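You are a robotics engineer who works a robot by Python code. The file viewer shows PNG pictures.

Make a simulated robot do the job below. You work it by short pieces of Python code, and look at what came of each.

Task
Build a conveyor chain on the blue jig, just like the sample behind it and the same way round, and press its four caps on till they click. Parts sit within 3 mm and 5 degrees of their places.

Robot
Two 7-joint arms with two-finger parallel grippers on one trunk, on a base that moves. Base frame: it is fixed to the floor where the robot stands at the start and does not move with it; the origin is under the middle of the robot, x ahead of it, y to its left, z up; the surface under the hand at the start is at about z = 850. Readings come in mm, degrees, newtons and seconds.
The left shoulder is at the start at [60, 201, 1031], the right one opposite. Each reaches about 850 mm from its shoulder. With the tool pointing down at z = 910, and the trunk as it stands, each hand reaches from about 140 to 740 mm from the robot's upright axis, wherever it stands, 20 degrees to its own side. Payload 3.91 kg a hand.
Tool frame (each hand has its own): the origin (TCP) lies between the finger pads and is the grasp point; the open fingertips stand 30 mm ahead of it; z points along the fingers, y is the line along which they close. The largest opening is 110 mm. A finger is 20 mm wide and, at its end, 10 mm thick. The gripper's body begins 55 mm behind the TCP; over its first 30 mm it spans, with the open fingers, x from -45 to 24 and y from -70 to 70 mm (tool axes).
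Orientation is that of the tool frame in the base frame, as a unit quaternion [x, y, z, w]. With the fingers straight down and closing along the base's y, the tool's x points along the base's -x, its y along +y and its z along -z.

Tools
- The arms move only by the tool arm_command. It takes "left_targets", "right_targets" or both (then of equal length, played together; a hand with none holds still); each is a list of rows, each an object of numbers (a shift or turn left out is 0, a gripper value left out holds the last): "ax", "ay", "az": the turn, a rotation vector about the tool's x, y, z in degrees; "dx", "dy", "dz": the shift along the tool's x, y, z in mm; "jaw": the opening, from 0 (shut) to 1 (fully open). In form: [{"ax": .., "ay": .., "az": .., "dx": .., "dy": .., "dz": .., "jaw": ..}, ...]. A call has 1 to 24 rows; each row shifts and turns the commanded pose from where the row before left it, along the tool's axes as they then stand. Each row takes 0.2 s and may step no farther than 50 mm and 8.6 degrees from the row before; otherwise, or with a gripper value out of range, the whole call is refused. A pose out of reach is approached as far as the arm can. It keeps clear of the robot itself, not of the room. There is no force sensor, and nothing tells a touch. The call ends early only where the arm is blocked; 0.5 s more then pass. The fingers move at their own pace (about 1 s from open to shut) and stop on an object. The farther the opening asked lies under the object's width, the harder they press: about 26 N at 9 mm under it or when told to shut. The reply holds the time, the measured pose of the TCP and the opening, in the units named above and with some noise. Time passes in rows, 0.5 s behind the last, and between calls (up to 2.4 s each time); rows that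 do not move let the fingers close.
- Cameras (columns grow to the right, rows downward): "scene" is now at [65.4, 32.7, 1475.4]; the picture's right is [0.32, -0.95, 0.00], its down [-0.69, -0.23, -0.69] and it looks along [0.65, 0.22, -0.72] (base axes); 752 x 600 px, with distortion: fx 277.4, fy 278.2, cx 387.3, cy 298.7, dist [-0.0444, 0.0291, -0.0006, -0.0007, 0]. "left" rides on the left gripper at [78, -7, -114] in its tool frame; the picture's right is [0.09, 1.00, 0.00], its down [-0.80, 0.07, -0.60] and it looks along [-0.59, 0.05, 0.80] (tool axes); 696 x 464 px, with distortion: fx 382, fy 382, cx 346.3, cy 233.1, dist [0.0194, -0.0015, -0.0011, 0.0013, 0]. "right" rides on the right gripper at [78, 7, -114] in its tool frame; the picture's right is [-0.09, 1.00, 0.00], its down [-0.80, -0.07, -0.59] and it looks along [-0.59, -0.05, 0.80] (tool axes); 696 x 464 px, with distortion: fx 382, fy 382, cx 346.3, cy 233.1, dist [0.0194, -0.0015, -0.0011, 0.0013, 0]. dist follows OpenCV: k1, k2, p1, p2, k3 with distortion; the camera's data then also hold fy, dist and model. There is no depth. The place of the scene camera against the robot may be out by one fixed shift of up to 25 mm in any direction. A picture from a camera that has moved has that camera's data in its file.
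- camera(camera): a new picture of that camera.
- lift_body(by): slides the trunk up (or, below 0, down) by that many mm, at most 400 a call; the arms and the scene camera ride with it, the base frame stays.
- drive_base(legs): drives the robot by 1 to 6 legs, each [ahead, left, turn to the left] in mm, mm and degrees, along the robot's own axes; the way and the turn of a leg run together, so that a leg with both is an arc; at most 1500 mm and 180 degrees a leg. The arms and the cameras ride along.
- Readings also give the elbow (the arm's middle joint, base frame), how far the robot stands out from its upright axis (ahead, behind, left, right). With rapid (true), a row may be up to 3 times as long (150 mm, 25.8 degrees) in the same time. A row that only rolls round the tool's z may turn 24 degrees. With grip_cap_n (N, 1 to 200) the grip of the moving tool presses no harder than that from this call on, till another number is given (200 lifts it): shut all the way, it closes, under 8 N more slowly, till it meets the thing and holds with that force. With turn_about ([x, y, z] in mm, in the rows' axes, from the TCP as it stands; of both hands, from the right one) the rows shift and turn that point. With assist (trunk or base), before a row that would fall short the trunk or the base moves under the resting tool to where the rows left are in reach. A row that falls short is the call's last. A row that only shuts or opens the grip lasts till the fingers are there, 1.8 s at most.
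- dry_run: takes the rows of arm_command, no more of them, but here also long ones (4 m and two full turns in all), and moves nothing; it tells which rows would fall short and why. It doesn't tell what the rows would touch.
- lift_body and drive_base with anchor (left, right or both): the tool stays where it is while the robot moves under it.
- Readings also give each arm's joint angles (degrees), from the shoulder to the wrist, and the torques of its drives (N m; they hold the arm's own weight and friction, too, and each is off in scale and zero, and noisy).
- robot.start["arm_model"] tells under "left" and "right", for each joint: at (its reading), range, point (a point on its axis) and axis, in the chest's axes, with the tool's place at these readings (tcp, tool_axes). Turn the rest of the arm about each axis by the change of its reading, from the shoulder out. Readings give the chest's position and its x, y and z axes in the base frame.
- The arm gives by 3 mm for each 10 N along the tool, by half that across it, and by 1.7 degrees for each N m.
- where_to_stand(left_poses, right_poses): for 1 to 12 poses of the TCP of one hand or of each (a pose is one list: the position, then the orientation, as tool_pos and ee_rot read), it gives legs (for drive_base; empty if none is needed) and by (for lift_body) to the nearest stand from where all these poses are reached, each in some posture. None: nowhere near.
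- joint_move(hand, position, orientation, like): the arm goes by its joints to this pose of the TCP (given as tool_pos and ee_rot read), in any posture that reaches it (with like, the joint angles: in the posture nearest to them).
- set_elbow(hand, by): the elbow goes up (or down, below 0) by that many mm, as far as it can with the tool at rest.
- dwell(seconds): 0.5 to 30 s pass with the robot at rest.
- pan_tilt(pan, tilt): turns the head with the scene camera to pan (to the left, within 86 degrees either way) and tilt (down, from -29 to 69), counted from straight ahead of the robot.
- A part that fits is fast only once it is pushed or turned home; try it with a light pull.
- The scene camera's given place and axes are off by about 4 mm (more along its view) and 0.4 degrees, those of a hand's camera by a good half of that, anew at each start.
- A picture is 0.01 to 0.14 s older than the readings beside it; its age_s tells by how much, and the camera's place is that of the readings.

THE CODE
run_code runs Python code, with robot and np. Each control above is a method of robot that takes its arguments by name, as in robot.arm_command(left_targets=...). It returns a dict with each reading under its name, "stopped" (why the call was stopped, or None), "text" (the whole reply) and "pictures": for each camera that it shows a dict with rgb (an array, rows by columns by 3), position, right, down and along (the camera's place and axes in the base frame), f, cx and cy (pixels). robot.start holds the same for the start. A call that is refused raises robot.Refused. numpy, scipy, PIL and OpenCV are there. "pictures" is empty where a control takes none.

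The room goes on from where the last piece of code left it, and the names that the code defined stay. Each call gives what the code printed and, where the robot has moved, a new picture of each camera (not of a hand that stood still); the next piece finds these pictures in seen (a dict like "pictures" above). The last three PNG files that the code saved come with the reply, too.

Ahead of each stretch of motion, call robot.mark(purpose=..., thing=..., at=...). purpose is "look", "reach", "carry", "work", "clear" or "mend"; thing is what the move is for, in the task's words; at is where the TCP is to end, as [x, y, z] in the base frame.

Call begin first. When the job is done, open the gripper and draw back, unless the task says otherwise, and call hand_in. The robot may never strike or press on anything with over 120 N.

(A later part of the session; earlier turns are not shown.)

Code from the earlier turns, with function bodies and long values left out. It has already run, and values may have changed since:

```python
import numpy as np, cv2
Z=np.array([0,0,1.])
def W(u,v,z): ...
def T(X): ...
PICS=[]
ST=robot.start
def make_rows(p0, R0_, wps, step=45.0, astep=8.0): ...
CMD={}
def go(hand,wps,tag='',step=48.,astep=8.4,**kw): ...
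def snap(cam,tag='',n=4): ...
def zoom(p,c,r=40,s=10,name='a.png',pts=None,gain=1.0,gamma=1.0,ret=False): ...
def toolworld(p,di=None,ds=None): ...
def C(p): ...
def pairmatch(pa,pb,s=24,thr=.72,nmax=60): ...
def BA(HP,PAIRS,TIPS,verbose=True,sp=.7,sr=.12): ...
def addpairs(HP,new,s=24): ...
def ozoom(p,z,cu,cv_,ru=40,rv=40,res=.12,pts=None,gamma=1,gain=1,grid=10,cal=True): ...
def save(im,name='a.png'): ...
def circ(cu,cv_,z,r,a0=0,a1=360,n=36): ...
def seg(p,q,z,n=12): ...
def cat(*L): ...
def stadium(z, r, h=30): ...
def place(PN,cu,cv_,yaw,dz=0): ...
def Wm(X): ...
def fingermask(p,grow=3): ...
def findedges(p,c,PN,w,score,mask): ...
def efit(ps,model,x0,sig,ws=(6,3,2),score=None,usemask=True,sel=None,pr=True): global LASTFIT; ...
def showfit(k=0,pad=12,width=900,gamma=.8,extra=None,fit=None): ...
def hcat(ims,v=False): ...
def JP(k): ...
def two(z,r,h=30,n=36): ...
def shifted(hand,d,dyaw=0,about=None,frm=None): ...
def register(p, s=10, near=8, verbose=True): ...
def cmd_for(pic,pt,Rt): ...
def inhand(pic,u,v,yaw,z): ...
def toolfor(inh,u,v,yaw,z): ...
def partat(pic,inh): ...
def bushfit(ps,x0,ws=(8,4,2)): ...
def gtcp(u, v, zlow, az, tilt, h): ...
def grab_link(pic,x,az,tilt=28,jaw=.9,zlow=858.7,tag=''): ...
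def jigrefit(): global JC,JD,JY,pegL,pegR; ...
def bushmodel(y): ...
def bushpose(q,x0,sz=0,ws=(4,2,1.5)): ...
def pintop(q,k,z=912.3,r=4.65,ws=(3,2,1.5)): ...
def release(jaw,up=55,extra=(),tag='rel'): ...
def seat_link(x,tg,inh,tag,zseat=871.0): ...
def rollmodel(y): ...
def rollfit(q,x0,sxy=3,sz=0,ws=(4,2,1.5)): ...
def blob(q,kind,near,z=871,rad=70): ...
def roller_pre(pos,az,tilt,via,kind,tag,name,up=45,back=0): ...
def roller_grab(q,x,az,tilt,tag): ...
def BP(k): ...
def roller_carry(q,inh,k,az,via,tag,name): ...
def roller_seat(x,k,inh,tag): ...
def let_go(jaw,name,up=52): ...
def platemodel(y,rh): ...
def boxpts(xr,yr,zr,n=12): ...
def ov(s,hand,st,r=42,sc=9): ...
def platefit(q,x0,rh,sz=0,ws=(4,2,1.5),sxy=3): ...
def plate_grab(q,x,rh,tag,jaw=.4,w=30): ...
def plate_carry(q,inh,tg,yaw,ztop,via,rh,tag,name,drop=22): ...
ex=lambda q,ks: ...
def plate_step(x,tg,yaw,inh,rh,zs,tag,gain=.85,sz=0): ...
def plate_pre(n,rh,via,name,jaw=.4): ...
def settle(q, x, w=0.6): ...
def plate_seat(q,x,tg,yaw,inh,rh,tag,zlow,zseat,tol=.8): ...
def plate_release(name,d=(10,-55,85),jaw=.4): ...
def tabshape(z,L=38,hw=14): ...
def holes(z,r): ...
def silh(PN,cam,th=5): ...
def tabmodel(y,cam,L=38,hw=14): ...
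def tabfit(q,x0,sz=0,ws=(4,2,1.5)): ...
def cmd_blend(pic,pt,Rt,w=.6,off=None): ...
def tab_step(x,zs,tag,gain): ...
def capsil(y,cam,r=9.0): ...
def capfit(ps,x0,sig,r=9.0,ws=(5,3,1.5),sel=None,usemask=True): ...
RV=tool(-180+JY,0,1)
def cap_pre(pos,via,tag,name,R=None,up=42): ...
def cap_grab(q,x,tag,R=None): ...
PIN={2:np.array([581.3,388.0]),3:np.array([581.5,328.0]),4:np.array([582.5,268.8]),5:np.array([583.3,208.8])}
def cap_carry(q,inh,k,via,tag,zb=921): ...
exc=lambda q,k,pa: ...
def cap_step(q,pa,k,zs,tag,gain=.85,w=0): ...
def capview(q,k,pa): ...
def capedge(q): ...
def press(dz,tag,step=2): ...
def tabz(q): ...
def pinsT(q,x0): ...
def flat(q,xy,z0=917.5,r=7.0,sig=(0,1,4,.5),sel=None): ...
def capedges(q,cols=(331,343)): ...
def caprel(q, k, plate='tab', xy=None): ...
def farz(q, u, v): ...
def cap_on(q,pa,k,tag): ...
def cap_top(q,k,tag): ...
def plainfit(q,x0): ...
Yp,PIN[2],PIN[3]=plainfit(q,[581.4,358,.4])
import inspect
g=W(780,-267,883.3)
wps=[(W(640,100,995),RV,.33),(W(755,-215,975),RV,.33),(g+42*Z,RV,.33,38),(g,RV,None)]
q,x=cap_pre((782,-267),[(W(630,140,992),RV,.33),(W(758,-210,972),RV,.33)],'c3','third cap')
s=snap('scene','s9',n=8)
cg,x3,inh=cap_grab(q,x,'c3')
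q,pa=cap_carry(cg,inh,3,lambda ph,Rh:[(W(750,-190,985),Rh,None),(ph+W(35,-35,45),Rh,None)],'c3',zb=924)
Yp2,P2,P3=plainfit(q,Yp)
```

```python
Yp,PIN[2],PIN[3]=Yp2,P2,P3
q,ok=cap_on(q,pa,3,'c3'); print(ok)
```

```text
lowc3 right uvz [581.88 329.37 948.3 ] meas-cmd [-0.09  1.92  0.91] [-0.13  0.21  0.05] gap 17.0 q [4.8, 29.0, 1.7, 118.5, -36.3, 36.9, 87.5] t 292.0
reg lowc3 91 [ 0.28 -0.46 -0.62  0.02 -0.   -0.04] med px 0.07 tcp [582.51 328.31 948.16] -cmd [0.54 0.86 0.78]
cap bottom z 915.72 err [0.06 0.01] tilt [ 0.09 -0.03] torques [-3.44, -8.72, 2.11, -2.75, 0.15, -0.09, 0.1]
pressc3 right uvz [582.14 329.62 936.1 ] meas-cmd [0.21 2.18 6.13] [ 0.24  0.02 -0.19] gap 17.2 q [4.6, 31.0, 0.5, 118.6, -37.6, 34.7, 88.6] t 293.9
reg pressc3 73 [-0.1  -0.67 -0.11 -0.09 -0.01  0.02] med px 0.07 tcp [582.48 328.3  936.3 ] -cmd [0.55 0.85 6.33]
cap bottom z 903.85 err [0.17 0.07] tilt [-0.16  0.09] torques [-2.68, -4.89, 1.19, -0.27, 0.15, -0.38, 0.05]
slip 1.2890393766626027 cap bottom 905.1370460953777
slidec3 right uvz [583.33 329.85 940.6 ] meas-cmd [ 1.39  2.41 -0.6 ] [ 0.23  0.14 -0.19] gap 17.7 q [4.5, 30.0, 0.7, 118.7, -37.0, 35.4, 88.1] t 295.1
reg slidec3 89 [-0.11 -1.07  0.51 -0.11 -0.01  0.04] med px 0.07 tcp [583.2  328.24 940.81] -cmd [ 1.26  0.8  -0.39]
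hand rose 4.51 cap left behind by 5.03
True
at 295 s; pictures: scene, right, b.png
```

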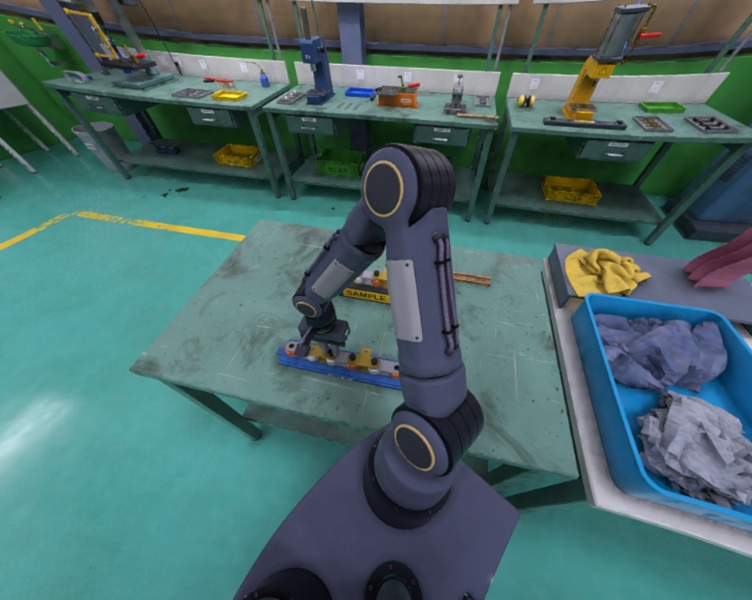

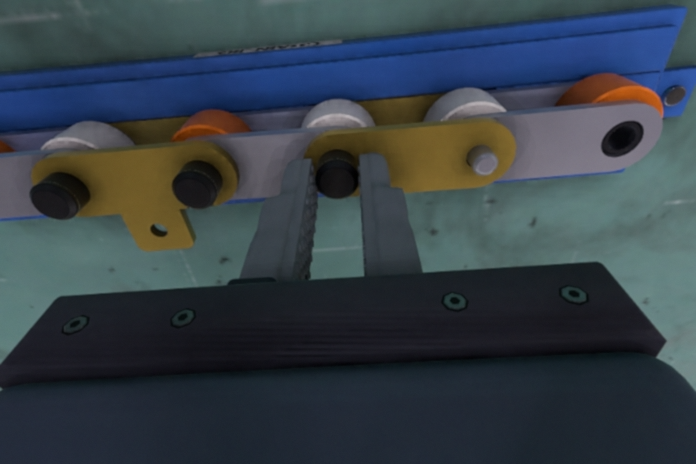

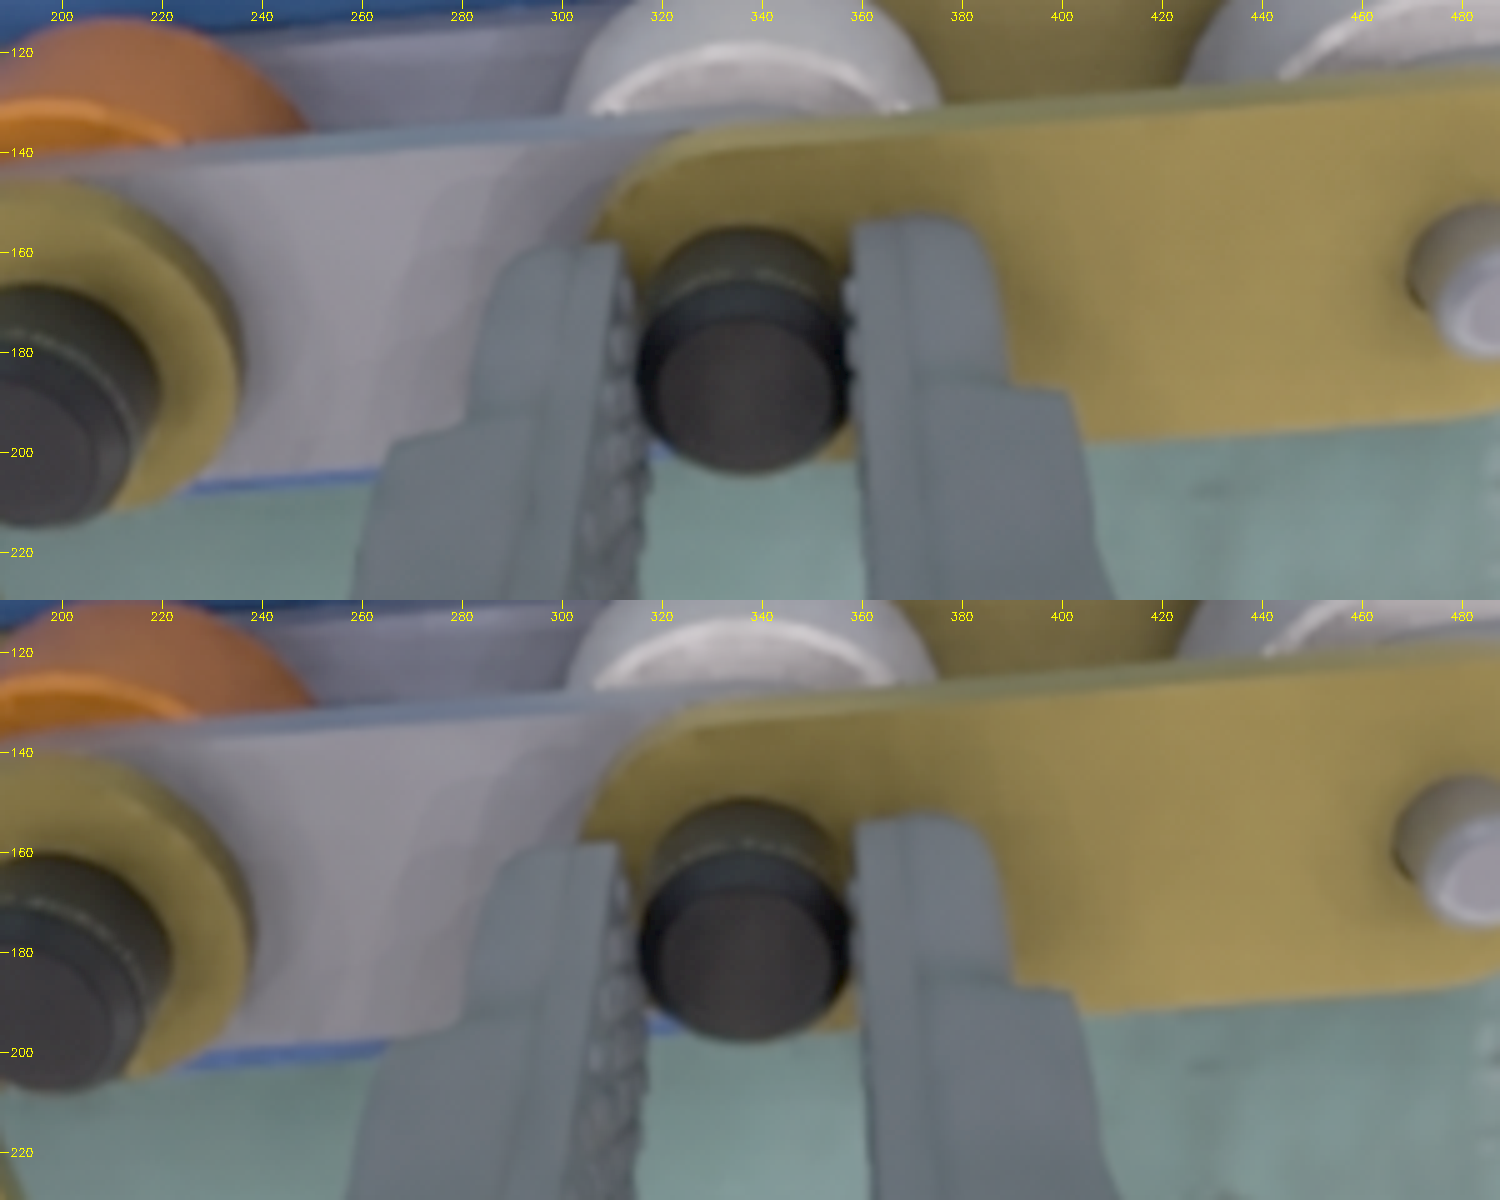

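```python
q=cap_top(q,3,'c3')
save(zoom(q,(338,150),(200,70),4,gamma=.6,ret=True),'b.png')
```

```text
offc3 right uvz [582.31 329.89 952.4 ] meas-cmd [0.37 2.44 0.51] [ 0.12  0.12 -0.08] gap 3.1 q [4.4, 28.3, 1.5, 118.4, -35.7, 37.5, 87.1] t 296.1
shut right uvz [581.95 329.67 951.9 ] meas-cmd [0.01 2.22 0.01] [ 0.12  0.12 -0.08] gap 0.2 q [4.3, 28.4, 1.5, 118.4, -35.7, 37.5, 87.1] t 296.6
topc3 right uvz [581.79 328.98 946.8 ] meas-cmd [-0.15  1.54 10.91] [ 0.37 -0.08 -0.08] gap 0.2 q [4.3, 29.3, 0.9, 118.4, -36.3, 36.3, 87.4] t 298.2
reg topc3 120 [ 0.34 -0.07  0.07 -0.07  0.07 -0.04] med px 0.07 tcp [582.94 328.27 947.78] -cmd [ 1.    0.83 11.9 ]
[-1.58, -1.7, -0.18, 1.87, 0.21, -0.4, 0.14]
rel right uvz [581.74 330.95 976.4 ] meas-cmd [-0.2   3.5   1.01] [ 0.1   0.24 -0.08] gap 36.1 q [4.1, 24.7, 2.8, 117.8, -32.6, 41.7, 84.6] t 299.1
reg rel 172 [ 0.88 -0.79  0.35 -0.02 -0.02  0.01] med px 0.07 tcp [582.32 328.99 976.62] -cmd [0.38 1.55 1.24]
at 299 s; pictures: scene, right, b.png
```

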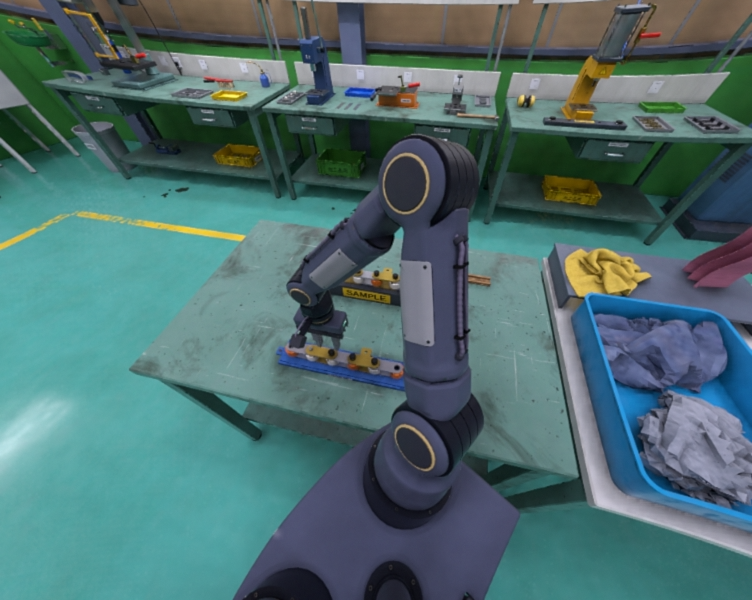

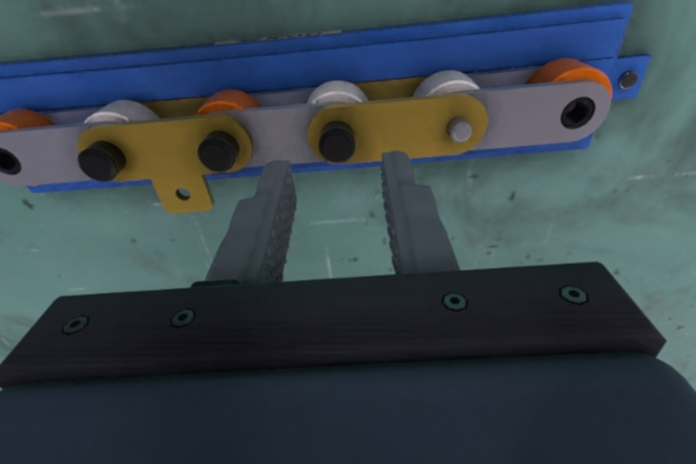

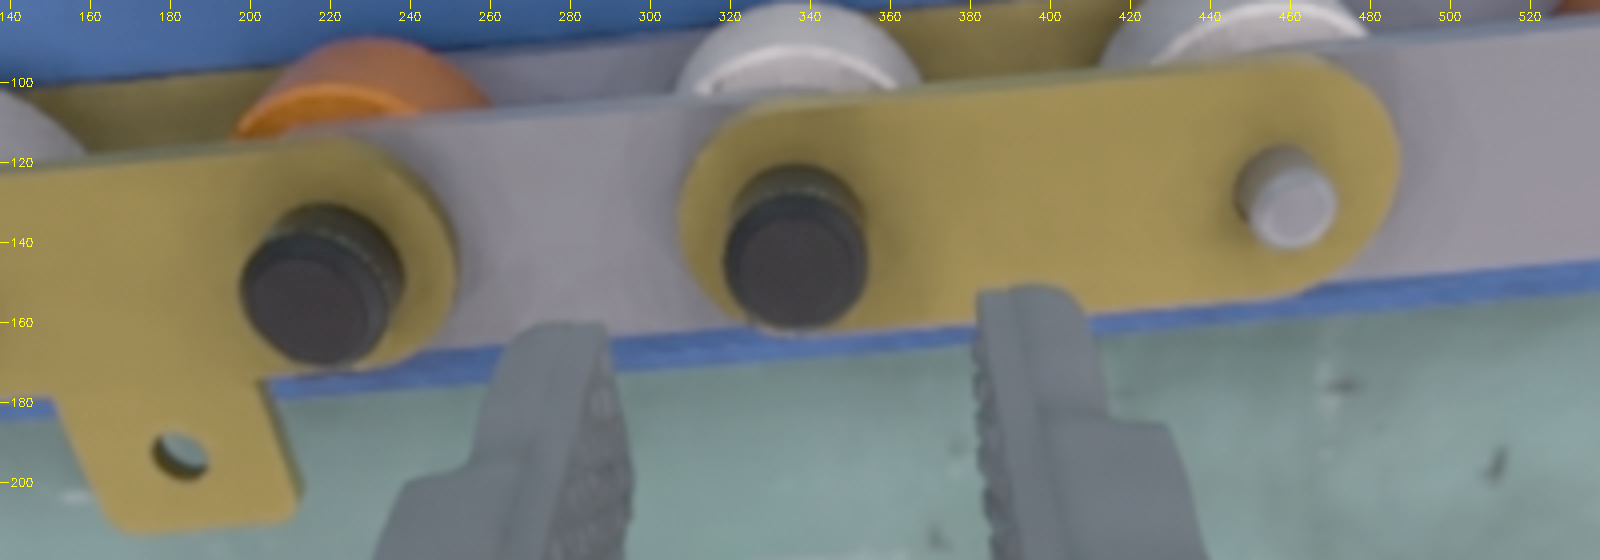

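```python
s=snap('scene','s10',n=8)
pt,Rt=toolworld(q)
def projS(p,X):
    X=np.atleast_2d(X); R=np.array([p['right'],p['down'],p['along']]); Y=(X-np.array(p['position']))@R.T
    K=np.array([[p['f'],0,p['cx']],[0,p.get('fy',p['f']),p['cy']],[0,0,1]])
    return cv2.projectPoints(Y,np.zeros(3),np.zeros(3),K,np.array(p.get('dist',[0]*5),float))[0][:,0]
pts=[projS(s,pt+Rt.apply([[0,0,0],[0,23,30],[0,-23,30]])),projS(s,pt+Rt.apply([[78,7,-114]])),projS(s,pt+Rt.apply([[24,70,-55],[24,-70,-55],[-45,70,-55],[-45,-70,-55]]))]
save(zoom(s,(318,322),45,10,pts=pts,gamma=.6,ret=True),'a.png')
g=W(914.15,400,883.3)
wps=[(W(680,350,1020),RV,.33),(W(880,395,1025),RV,.33),(W(916,400,1005),RV,.33),(g+42*Z,RV,.33,38),(g,RV,None)]
print(robot.dry_run(right_targets=make_rows(*CMD['right'],wps,step=300,astep=30))['text'])
print([ (p['i'],p['tag']) for p in PICS if p['cam']=='right'])
```

```text
every row is in reach
Traceback (most recent call last):
  File "code101", line 13, in <module>
    print([ (p['i'],p['tag']) for p in PICS if p['cam']=='right'])
             ~^^^^^
KeyError: 'i'
at 299 s; pictures: scene, a.png
```

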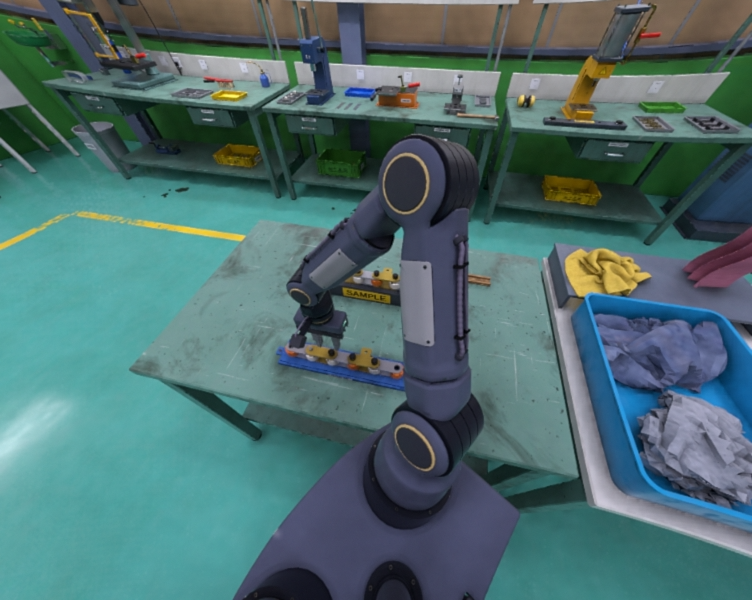

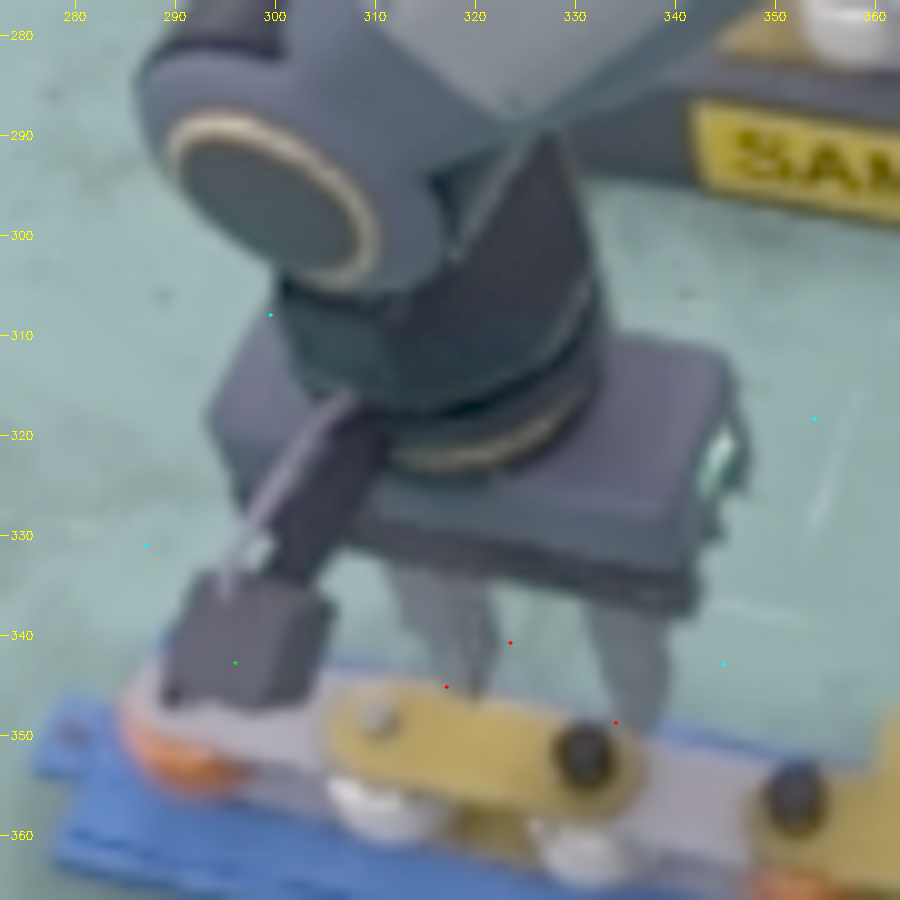

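```python
g=W(914.0,399.5,883.3)
wps=[(W(680,350,1018),RV,.33),(W(880,394,1025),RV,.33),(W(914,399.5,1003),RV,.33),(g+52*Z,RV,.33,35)]
robot.mark(purpose='reach',thing='fourth cap',at=list(map(float,g)))
go('right',wps,'prec4'); q=snap('right','prec4',n=6); register(q)
save(ozoom(q,855,905,400,50,60,res=.2,gamma=.7),'b.png')
```

```text
prec4 right uvz [915.02 401.57 936.9 ] meas-cmd [1.02 2.07 1.6 ] [ 0.1   0.13 -0.03] gap 36.1 q [26.7, 64.0, 4.0, 33.0, -22.2, 75.3, 39.8] t 302.7
reg prec4 50 [-0.47 -0.63  0.1   0.07  0.04 -0.02] med px 0.2 tcp [914.62 400.64 936.84] -cmd [0.62 1.14 1.54]
at 303 s; pictures: scene, right, b.png
```

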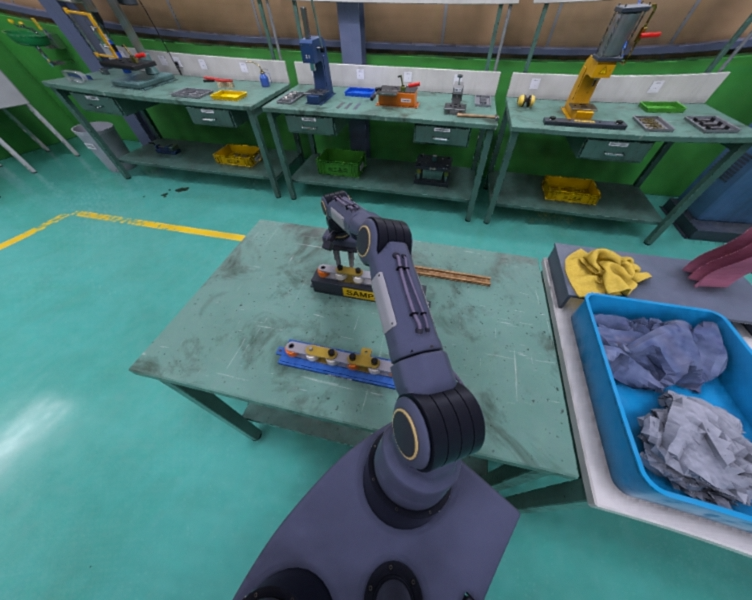

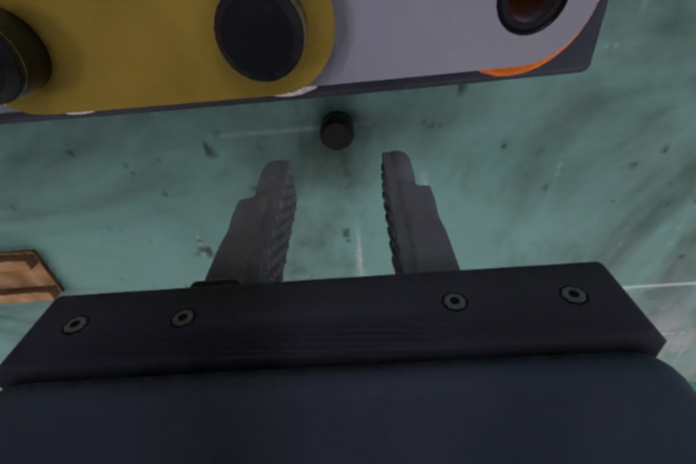

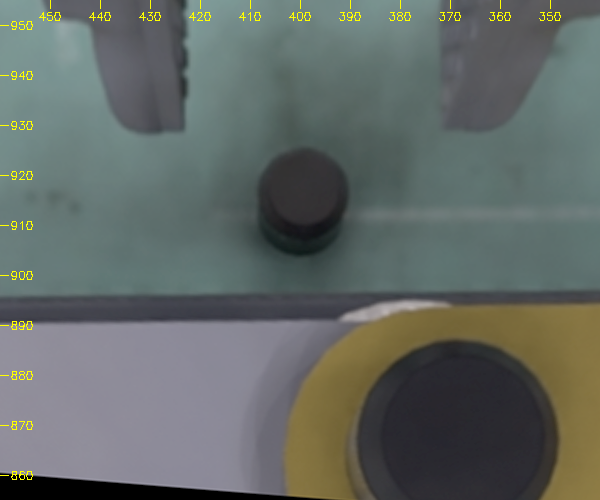

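```python
x=capfit(q,[914.1,399.8,860,850],[4,4,2,0,.3],r=8.9); print(x)
qh=q
g=W(x[0],x[1],882.3); p1,R1=cmd_blend(q,g,RV,.5); print(T(p1))
go('right',[(p1+20*Z,R1,.33,34),(p1,R1,.33,10)],'downc4'); q=snap('right','downc4',n=6)
try: register(q)
except Exception as e: print('reg',e)
print(ST['right_joint torques'],ST['stopped'])
s=snap('scene','s11',n=6); save(zoom(s,(345,255),45,9,gamma=.6,ret=True),'a.png')
```

```text
fit [914.34 399.69 859.85 850.     8.94] sd [0.15 0.06 0.61 0.   0.1 ] n 48 med 0.1
[914.34 399.69 859.85 850.     8.94]
[913.68 398.82 881.28]
downc4 right uvz [911.68 401.33 882.1 ] meas-cmd [-2.    2.51  0.82] [ 0.23  0.32 -0.09] gap 36.1 q [28.1, 68.7, 3.5, 32.9, -22.1, 70.3, 39.7] t 304.0
reg downc4 13 [ 1.2  -1.11 -0.45  0.06  0.01  0.03] med px 0.16 tcp [913.61 399.64 882.25] -cmd [-0.07  0.82  0.97]
[-4.98, -16.06, 1.4, -4.84, 0.11, -0.13, 0.12] None
at 304 s; pictures: scene, right, a.png
```

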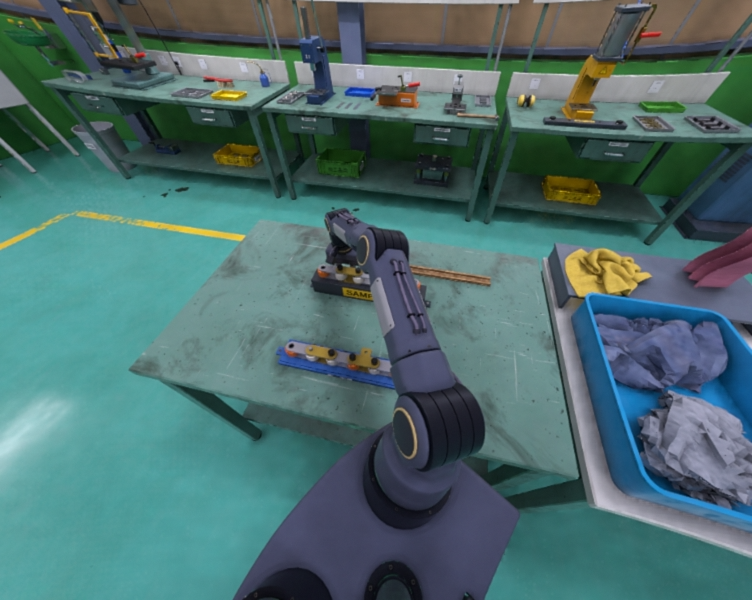

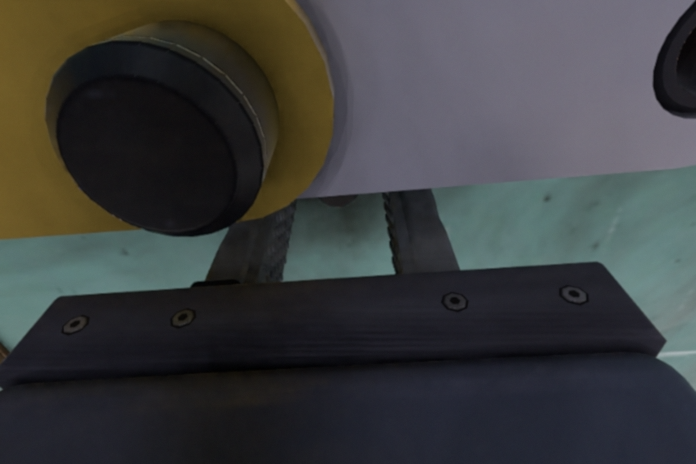

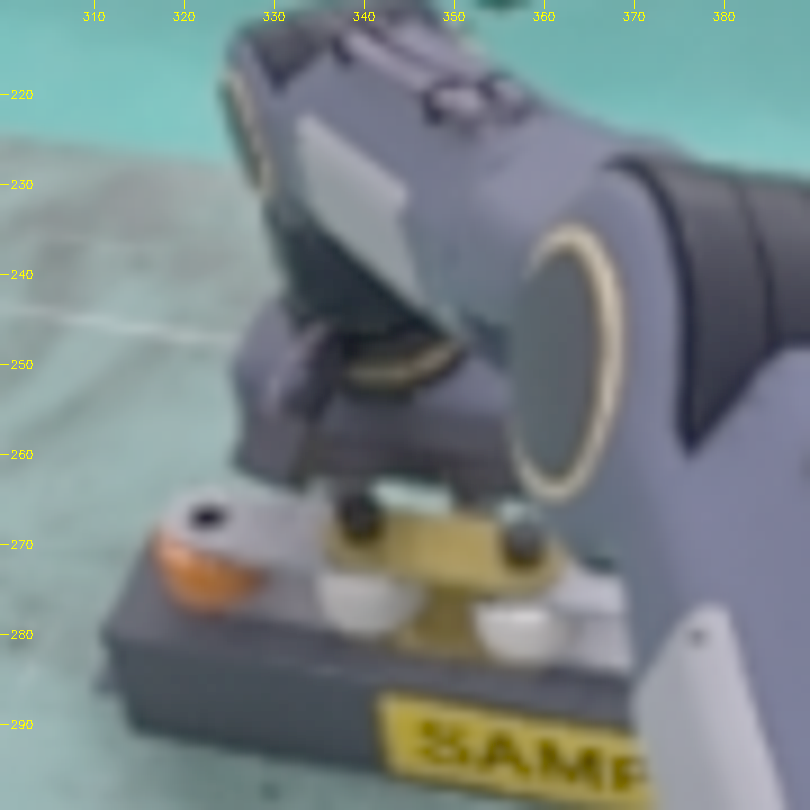

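```python
qd=q
go('right',[(p1,R1,0)],'gripc4',grip_cap_n=200); q=snap('right','gripc4',n=6); register(q)
print(ST['right_finger_gap'],capedge(q),capedge(qd),capedge(cg))
save(hcat([zoom(qd,(338,190),(60,40),6,gamma=.6,ret=True),zoom(q,(338,190),(60,40),6,gamma=.6,ret=True),zoom(cg,(338,190),(60,40),6,gamma=.6,ret=True)],True),'a.png')
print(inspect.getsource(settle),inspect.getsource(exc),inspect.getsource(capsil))
```

```text
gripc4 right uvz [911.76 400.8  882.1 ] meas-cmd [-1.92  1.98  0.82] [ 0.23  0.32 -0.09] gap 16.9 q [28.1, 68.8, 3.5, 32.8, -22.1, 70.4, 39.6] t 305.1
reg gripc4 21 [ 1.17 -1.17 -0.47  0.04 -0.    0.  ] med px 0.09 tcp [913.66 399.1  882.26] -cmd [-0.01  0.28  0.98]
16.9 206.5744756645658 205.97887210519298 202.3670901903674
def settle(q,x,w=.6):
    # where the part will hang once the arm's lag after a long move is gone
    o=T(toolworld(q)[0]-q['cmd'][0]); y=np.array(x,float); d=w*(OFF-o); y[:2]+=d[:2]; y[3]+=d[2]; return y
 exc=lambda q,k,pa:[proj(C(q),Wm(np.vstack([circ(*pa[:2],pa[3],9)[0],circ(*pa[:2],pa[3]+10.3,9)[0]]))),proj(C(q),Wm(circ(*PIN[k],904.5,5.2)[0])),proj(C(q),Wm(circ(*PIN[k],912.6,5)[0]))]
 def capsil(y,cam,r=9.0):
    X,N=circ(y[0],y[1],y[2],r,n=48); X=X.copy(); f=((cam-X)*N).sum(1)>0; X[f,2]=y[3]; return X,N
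at 305 s; pictures: scene, right, a.png
```

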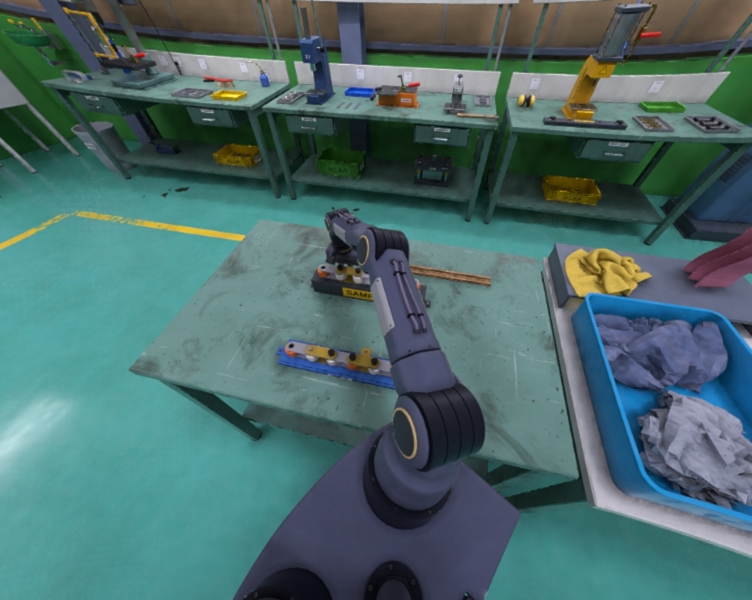

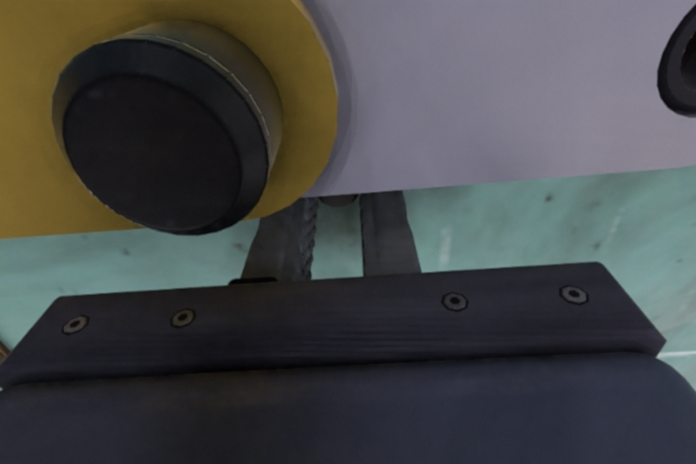

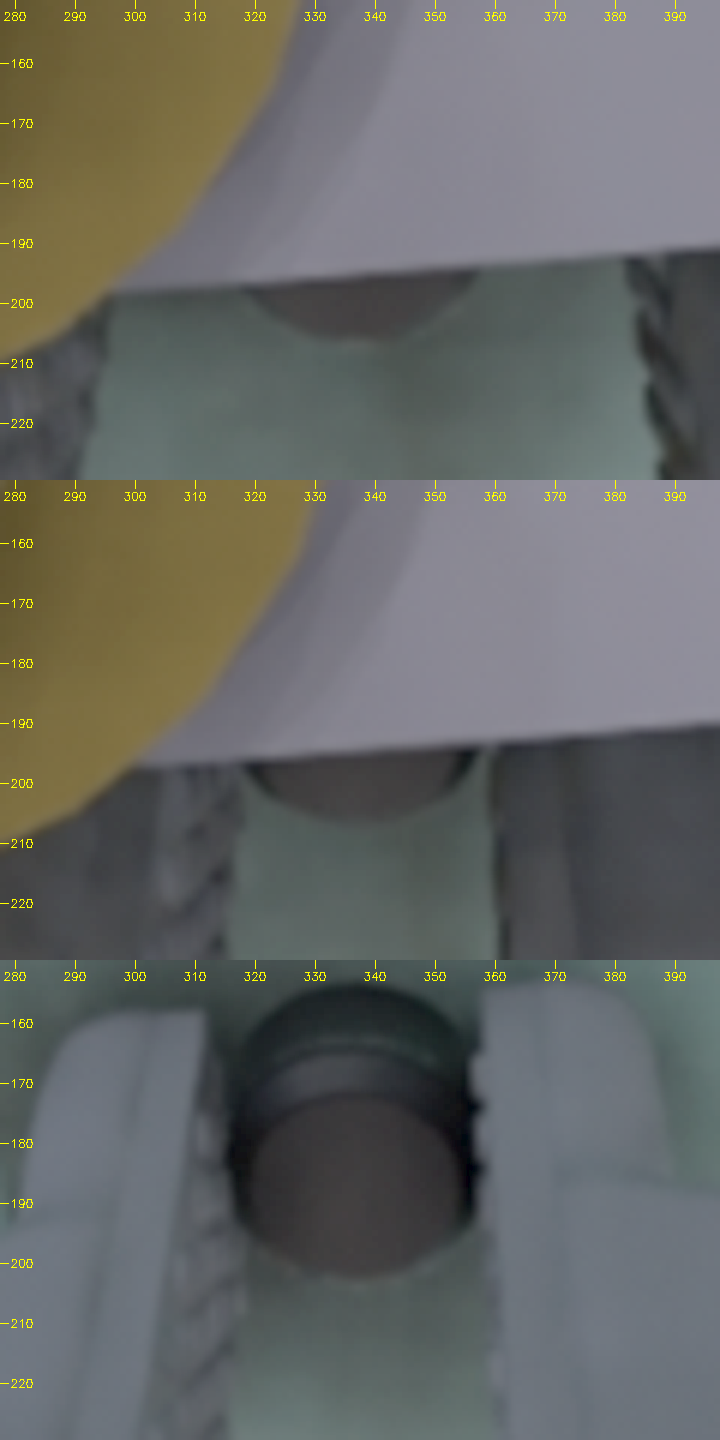

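```python
cg=q; inh=inhand(q,914.5,399.1,0,850); print(inh[0])
p0,R0_=CMD['right']
q,pa=cap_carry(cg,inh,2,lambda ph,Rh:[(p0+122*Z,R0_,None,42),(W(885,398,1026),Rh,None),(W(790,394,1026),Rh,None),(ph+W(35,2,45),Rh,None)],'c4',zb=924)
Yp2,P2,P3=plainfit(q,Yp); print(Yp,Yp2,capedge(q))
save(capview(q,2,pa),'b.png')
```

```text
[-0.93 -0.08 32.25]
every row is in reach
hovc4 right uvz [579.17 391.36 957.  ] meas-cmd [-0.86  3.63  1.39] [ 0.25  0.09 -0.09] gap 16.9 q [0.0, 34.8, 2.6, 107.5, -32.6, 43.2, 87.9] t 308.1
reg hovc4 154 [-0.11 -0.78  0.09 -0.03 -0.06 -0.02] med px 0.06 tcp [580.31 389.99 957.55] -cmd [0.29 2.26 1.94]
cap [581.32 389.9   -0.05 925.3   -0.31  -0.16] err [-0.02  1.66]
fit [581.22 358.1    0.58 904.6 ] sd [0.05 0.12 0.13 0.  ] n 42 med 0.29
pins [580.92 388.1 ] [581.52 328.1 ]
[581.47 358.24   0.24 904.6 ] [581.22 358.1    0.58 904.6 ] 206.7343033018739
at 308 s; pictures: scene, right, b.png
```

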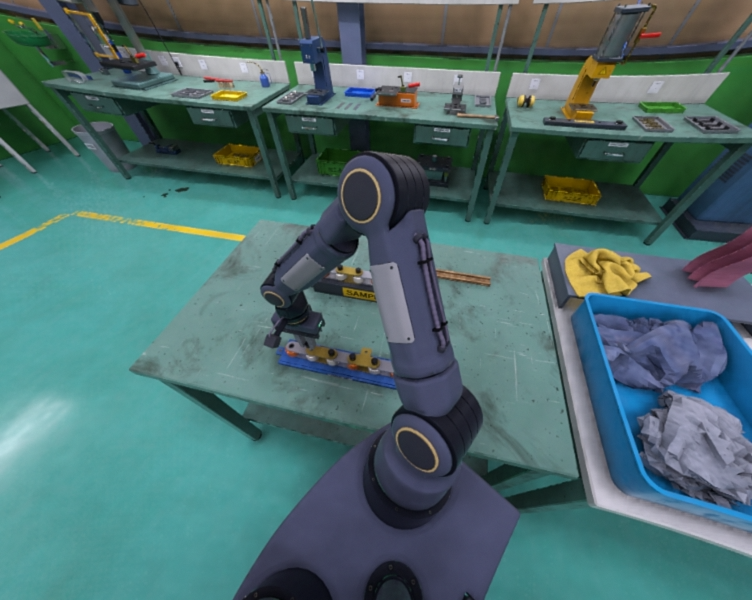

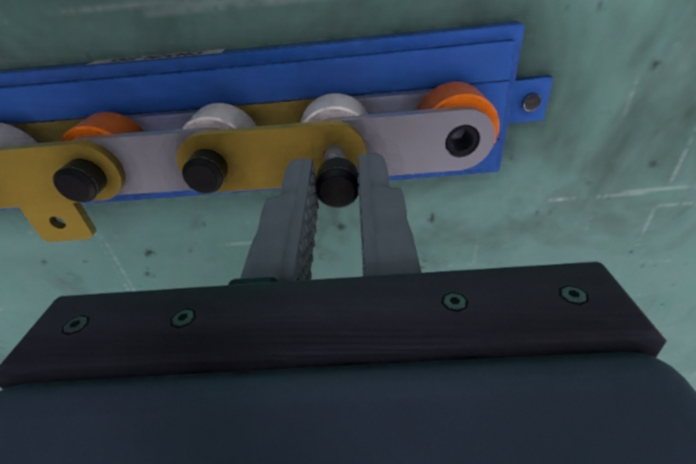

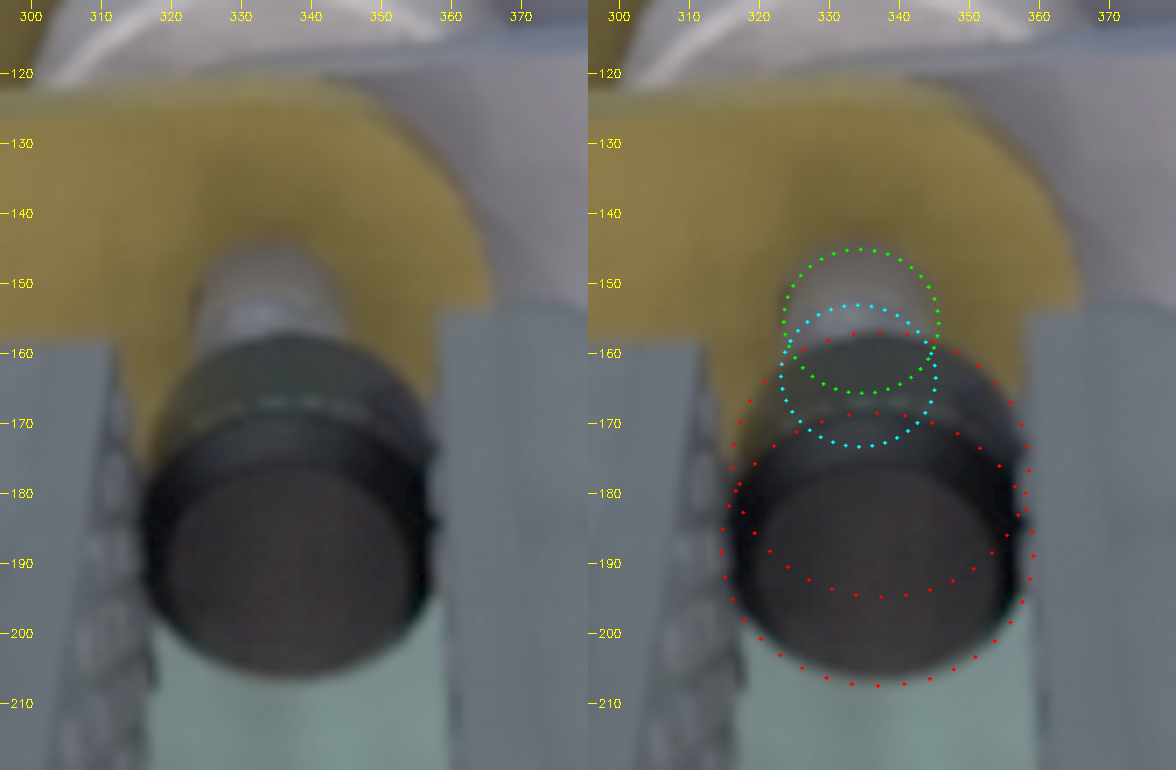

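```python
Yp,PIN[2]=Yp2,P2
q,ok=cap_on(q,pa,2,'c4'); print(ok)
```

```text
lowc4 right uvz [581.13 389.25 946.9 ] meas-cmd [1.61 2.62 0.08] [0.25 0.09 0.02] gap 16.9 q [0.2, 35.9, 2.0, 107.9, -33.2, 41.5, 88.2] t 309.6
reg lowc4 154 [-0.01 -0.64  0.39 -0.07 -0.04 -0.01] med px 0.06 tcp [580.81 388.08 947.79] -cmd [1.28 1.45 0.97]
cap bottom z 915.54 err [ 0.89 -0.09] tilt [-0.29 -0.14] torques [-3.64, -9.63, 2.31, -3.07, 0.15, -0.1, 0.09]
trimc4 right uvz [580.16 389.89 948.3 ] meas-cmd [1.3  3.19 1.48] [ 0.25  0.09 -0.09] gap 16.9 q [0.1, 35.9, 2.0, 107.9, -33.1, 41.6, 88.3] t 310.0
reg trimc4 172 [-0.44 -0.65 -0.45 -0.08 -0.02 -0.02] med px 0.06 tcp [580.1  388.77 948.25] -cmd [1.24 2.07 1.43]
cap bottom z 916.0 err [0.18 0.59] tilt [-0.3  -0.15] torques [-3.96, -9.55, 2.39, -3.26, 0.17, 0.02, 0.15]
pressc4 right uvz [580.33 389.34 935.8 ] meas-cmd [1.57 2.93 6.68] [ 0.38 -0.01  0.02] gap 17.0 q [0.0, 37.6, 1.0, 108.0, -34.1, 39.5, 89.0] t 312.2
reg pressc4 131 [-0.49 -1.1   0.33 -0.08  0.04 -0.06] med px 0.06 tcp [580.12 388.04 935.88] -cmd [1.35 1.63 6.76]
cap bottom z 903.64 err [ 0.28 -0.07] tilt [-0.43 -0.03] torques [-2.76, -5.32, 1.61, -0.88, 0.4, -0.34, 0.07]
slip 1.2493440261593272 cap bottom 904.8854298094351
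slidec4 right uvz [579.8  389.26 938.2 ] meas-cmd [ 1.04  2.85 -2.58] [0.35 0.22 0.04] gap 17.9 q [0.0, 36.7, 1.2, 108.5, -33.6, 39.8, 88.6] t 313.2
reg slidec4 158 [ 0.26 -0.54  0.31 -0.02  0.    0.02] med px 0.07 tcp [579.8  387.71 939.94] -cmd [ 1.04  1.3  -0.85]
hand rose 4.05 cap left behind by 3.32
True
at 313 s; pictures: scene, right, b.png
```

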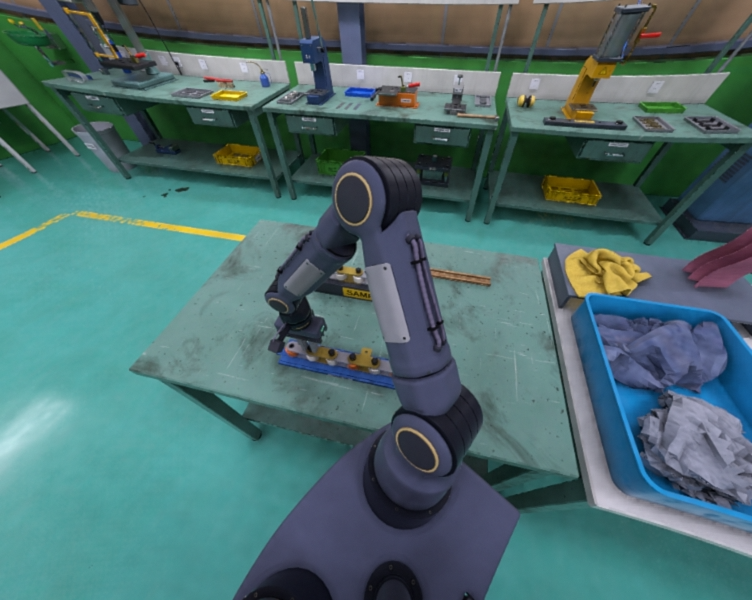

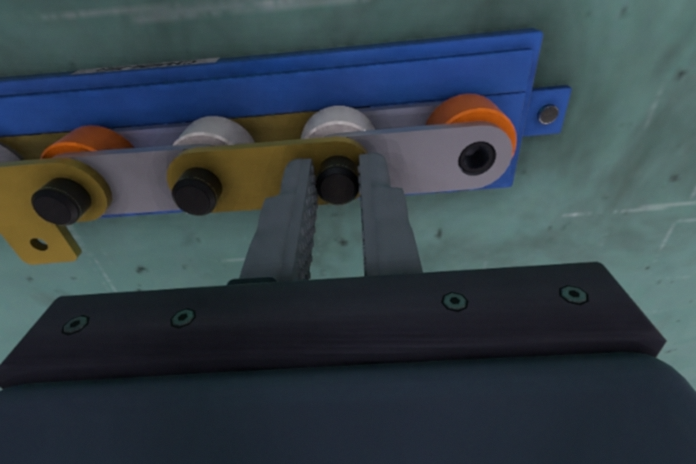

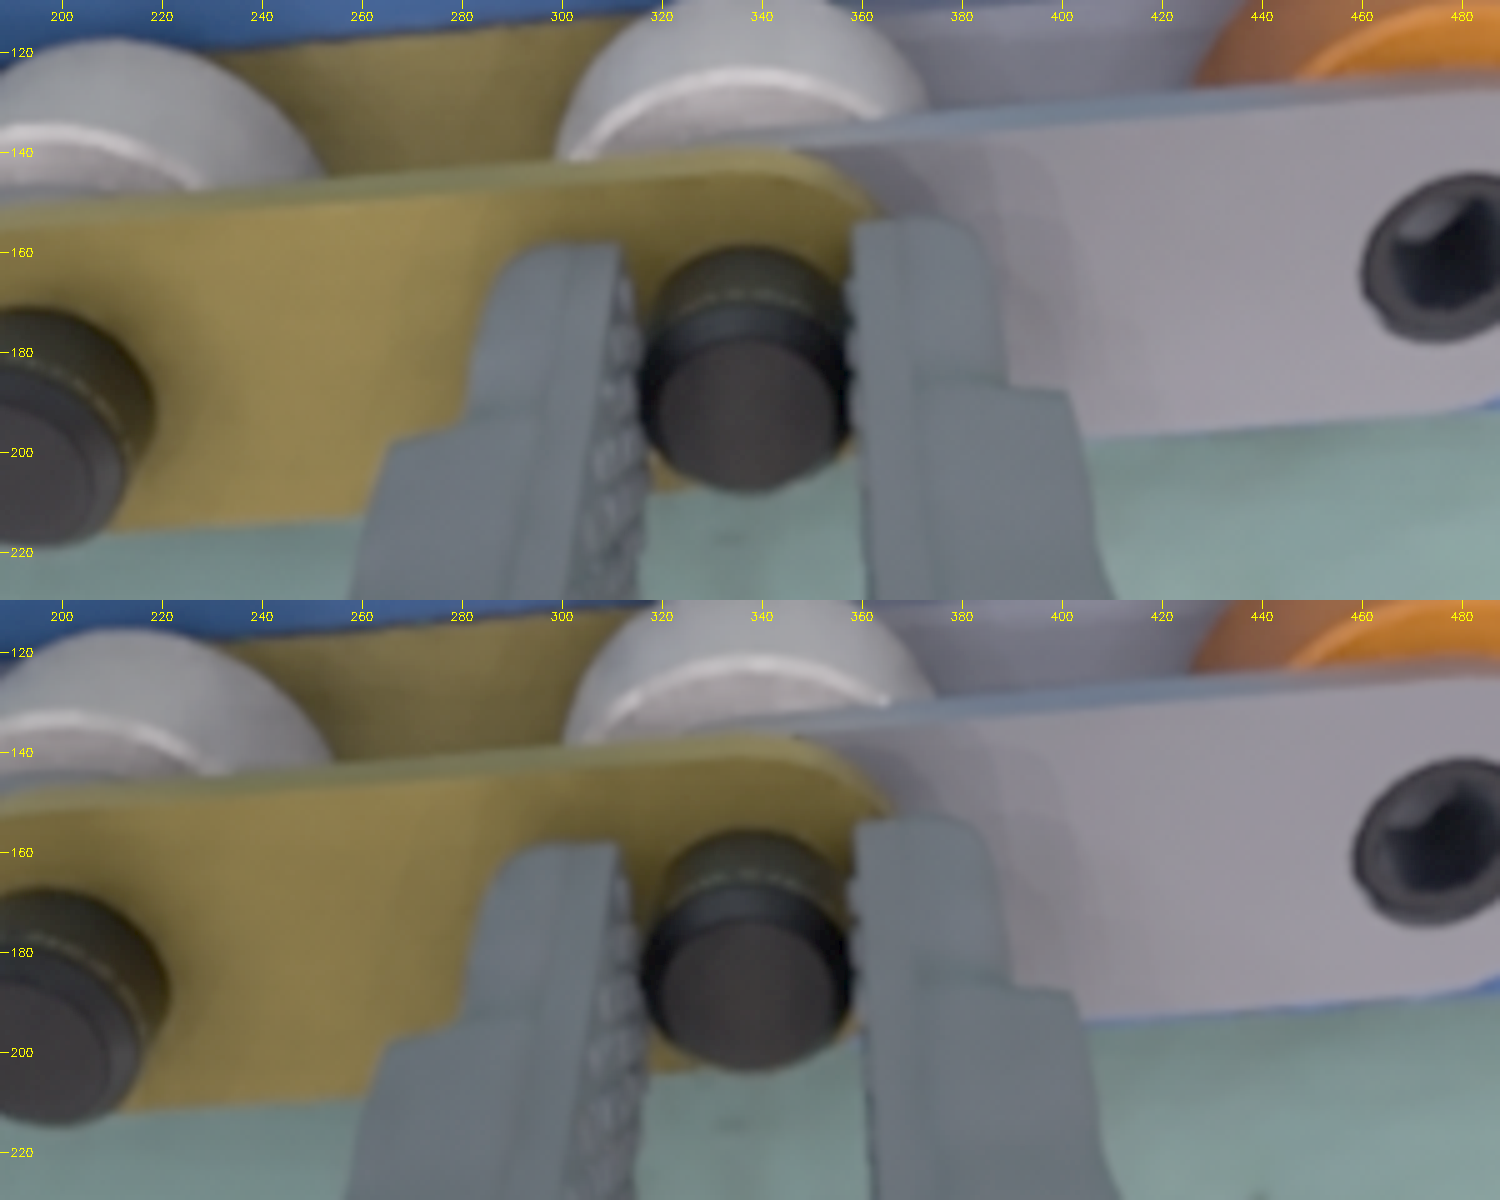

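```python
q=cap_top(q,2,'c4')
save(zoom(q,(280,150),(260,80),3,gamma=.6,ret=True),'b.png')
```

```text
offc4 right uvz [578.82 388.15 953.1 ] meas-cmd [0.05 1.75 0.75] [0.25 0.09 0.15] gap 0.2 q [-0.3, 35.1, 1.7, 108.2, -32.7, 41.9, 87.8] t 314.9
topc4 right uvz [578.85 389.17 948.6 ] meas-cmd [ 0.09  2.77 12.25] [ 0.52 -0.23 -0.09] gap 0.2 q [-0.7, 36.0, 1.1, 108.2, -33.2, 40.8, 88.5] t 316.3
reg topc4 218 [-0.04 -1.65 -1.09 -0.04 -0.01  0.04] med px 0.07 tcp [578.8  387.2  947.64] -cmd [ 0.04  0.8  11.3 ]
[-2.48, -1.96, 0.99, 0.48, 0.36, -0.97, 0.13]
rel right uvz [578.46 387.52 976.3 ] meas-cmd [-0.3   1.11  0.45] [0.13 0.19 0.02] gap 36.2 q [0.4, 32.0, 4.2, 107.8, -31.8, 46.0, 87.3] t 317.3
reg rel 219 [ 0.34 -0.5  -0.61 -0.01 -0.05  0.03] med px 0.06 tcp [578.96 386.61 976.44] -cmd [0.19 0.2  0.59]
at 317 s; pictures: scene, right, b.png
```

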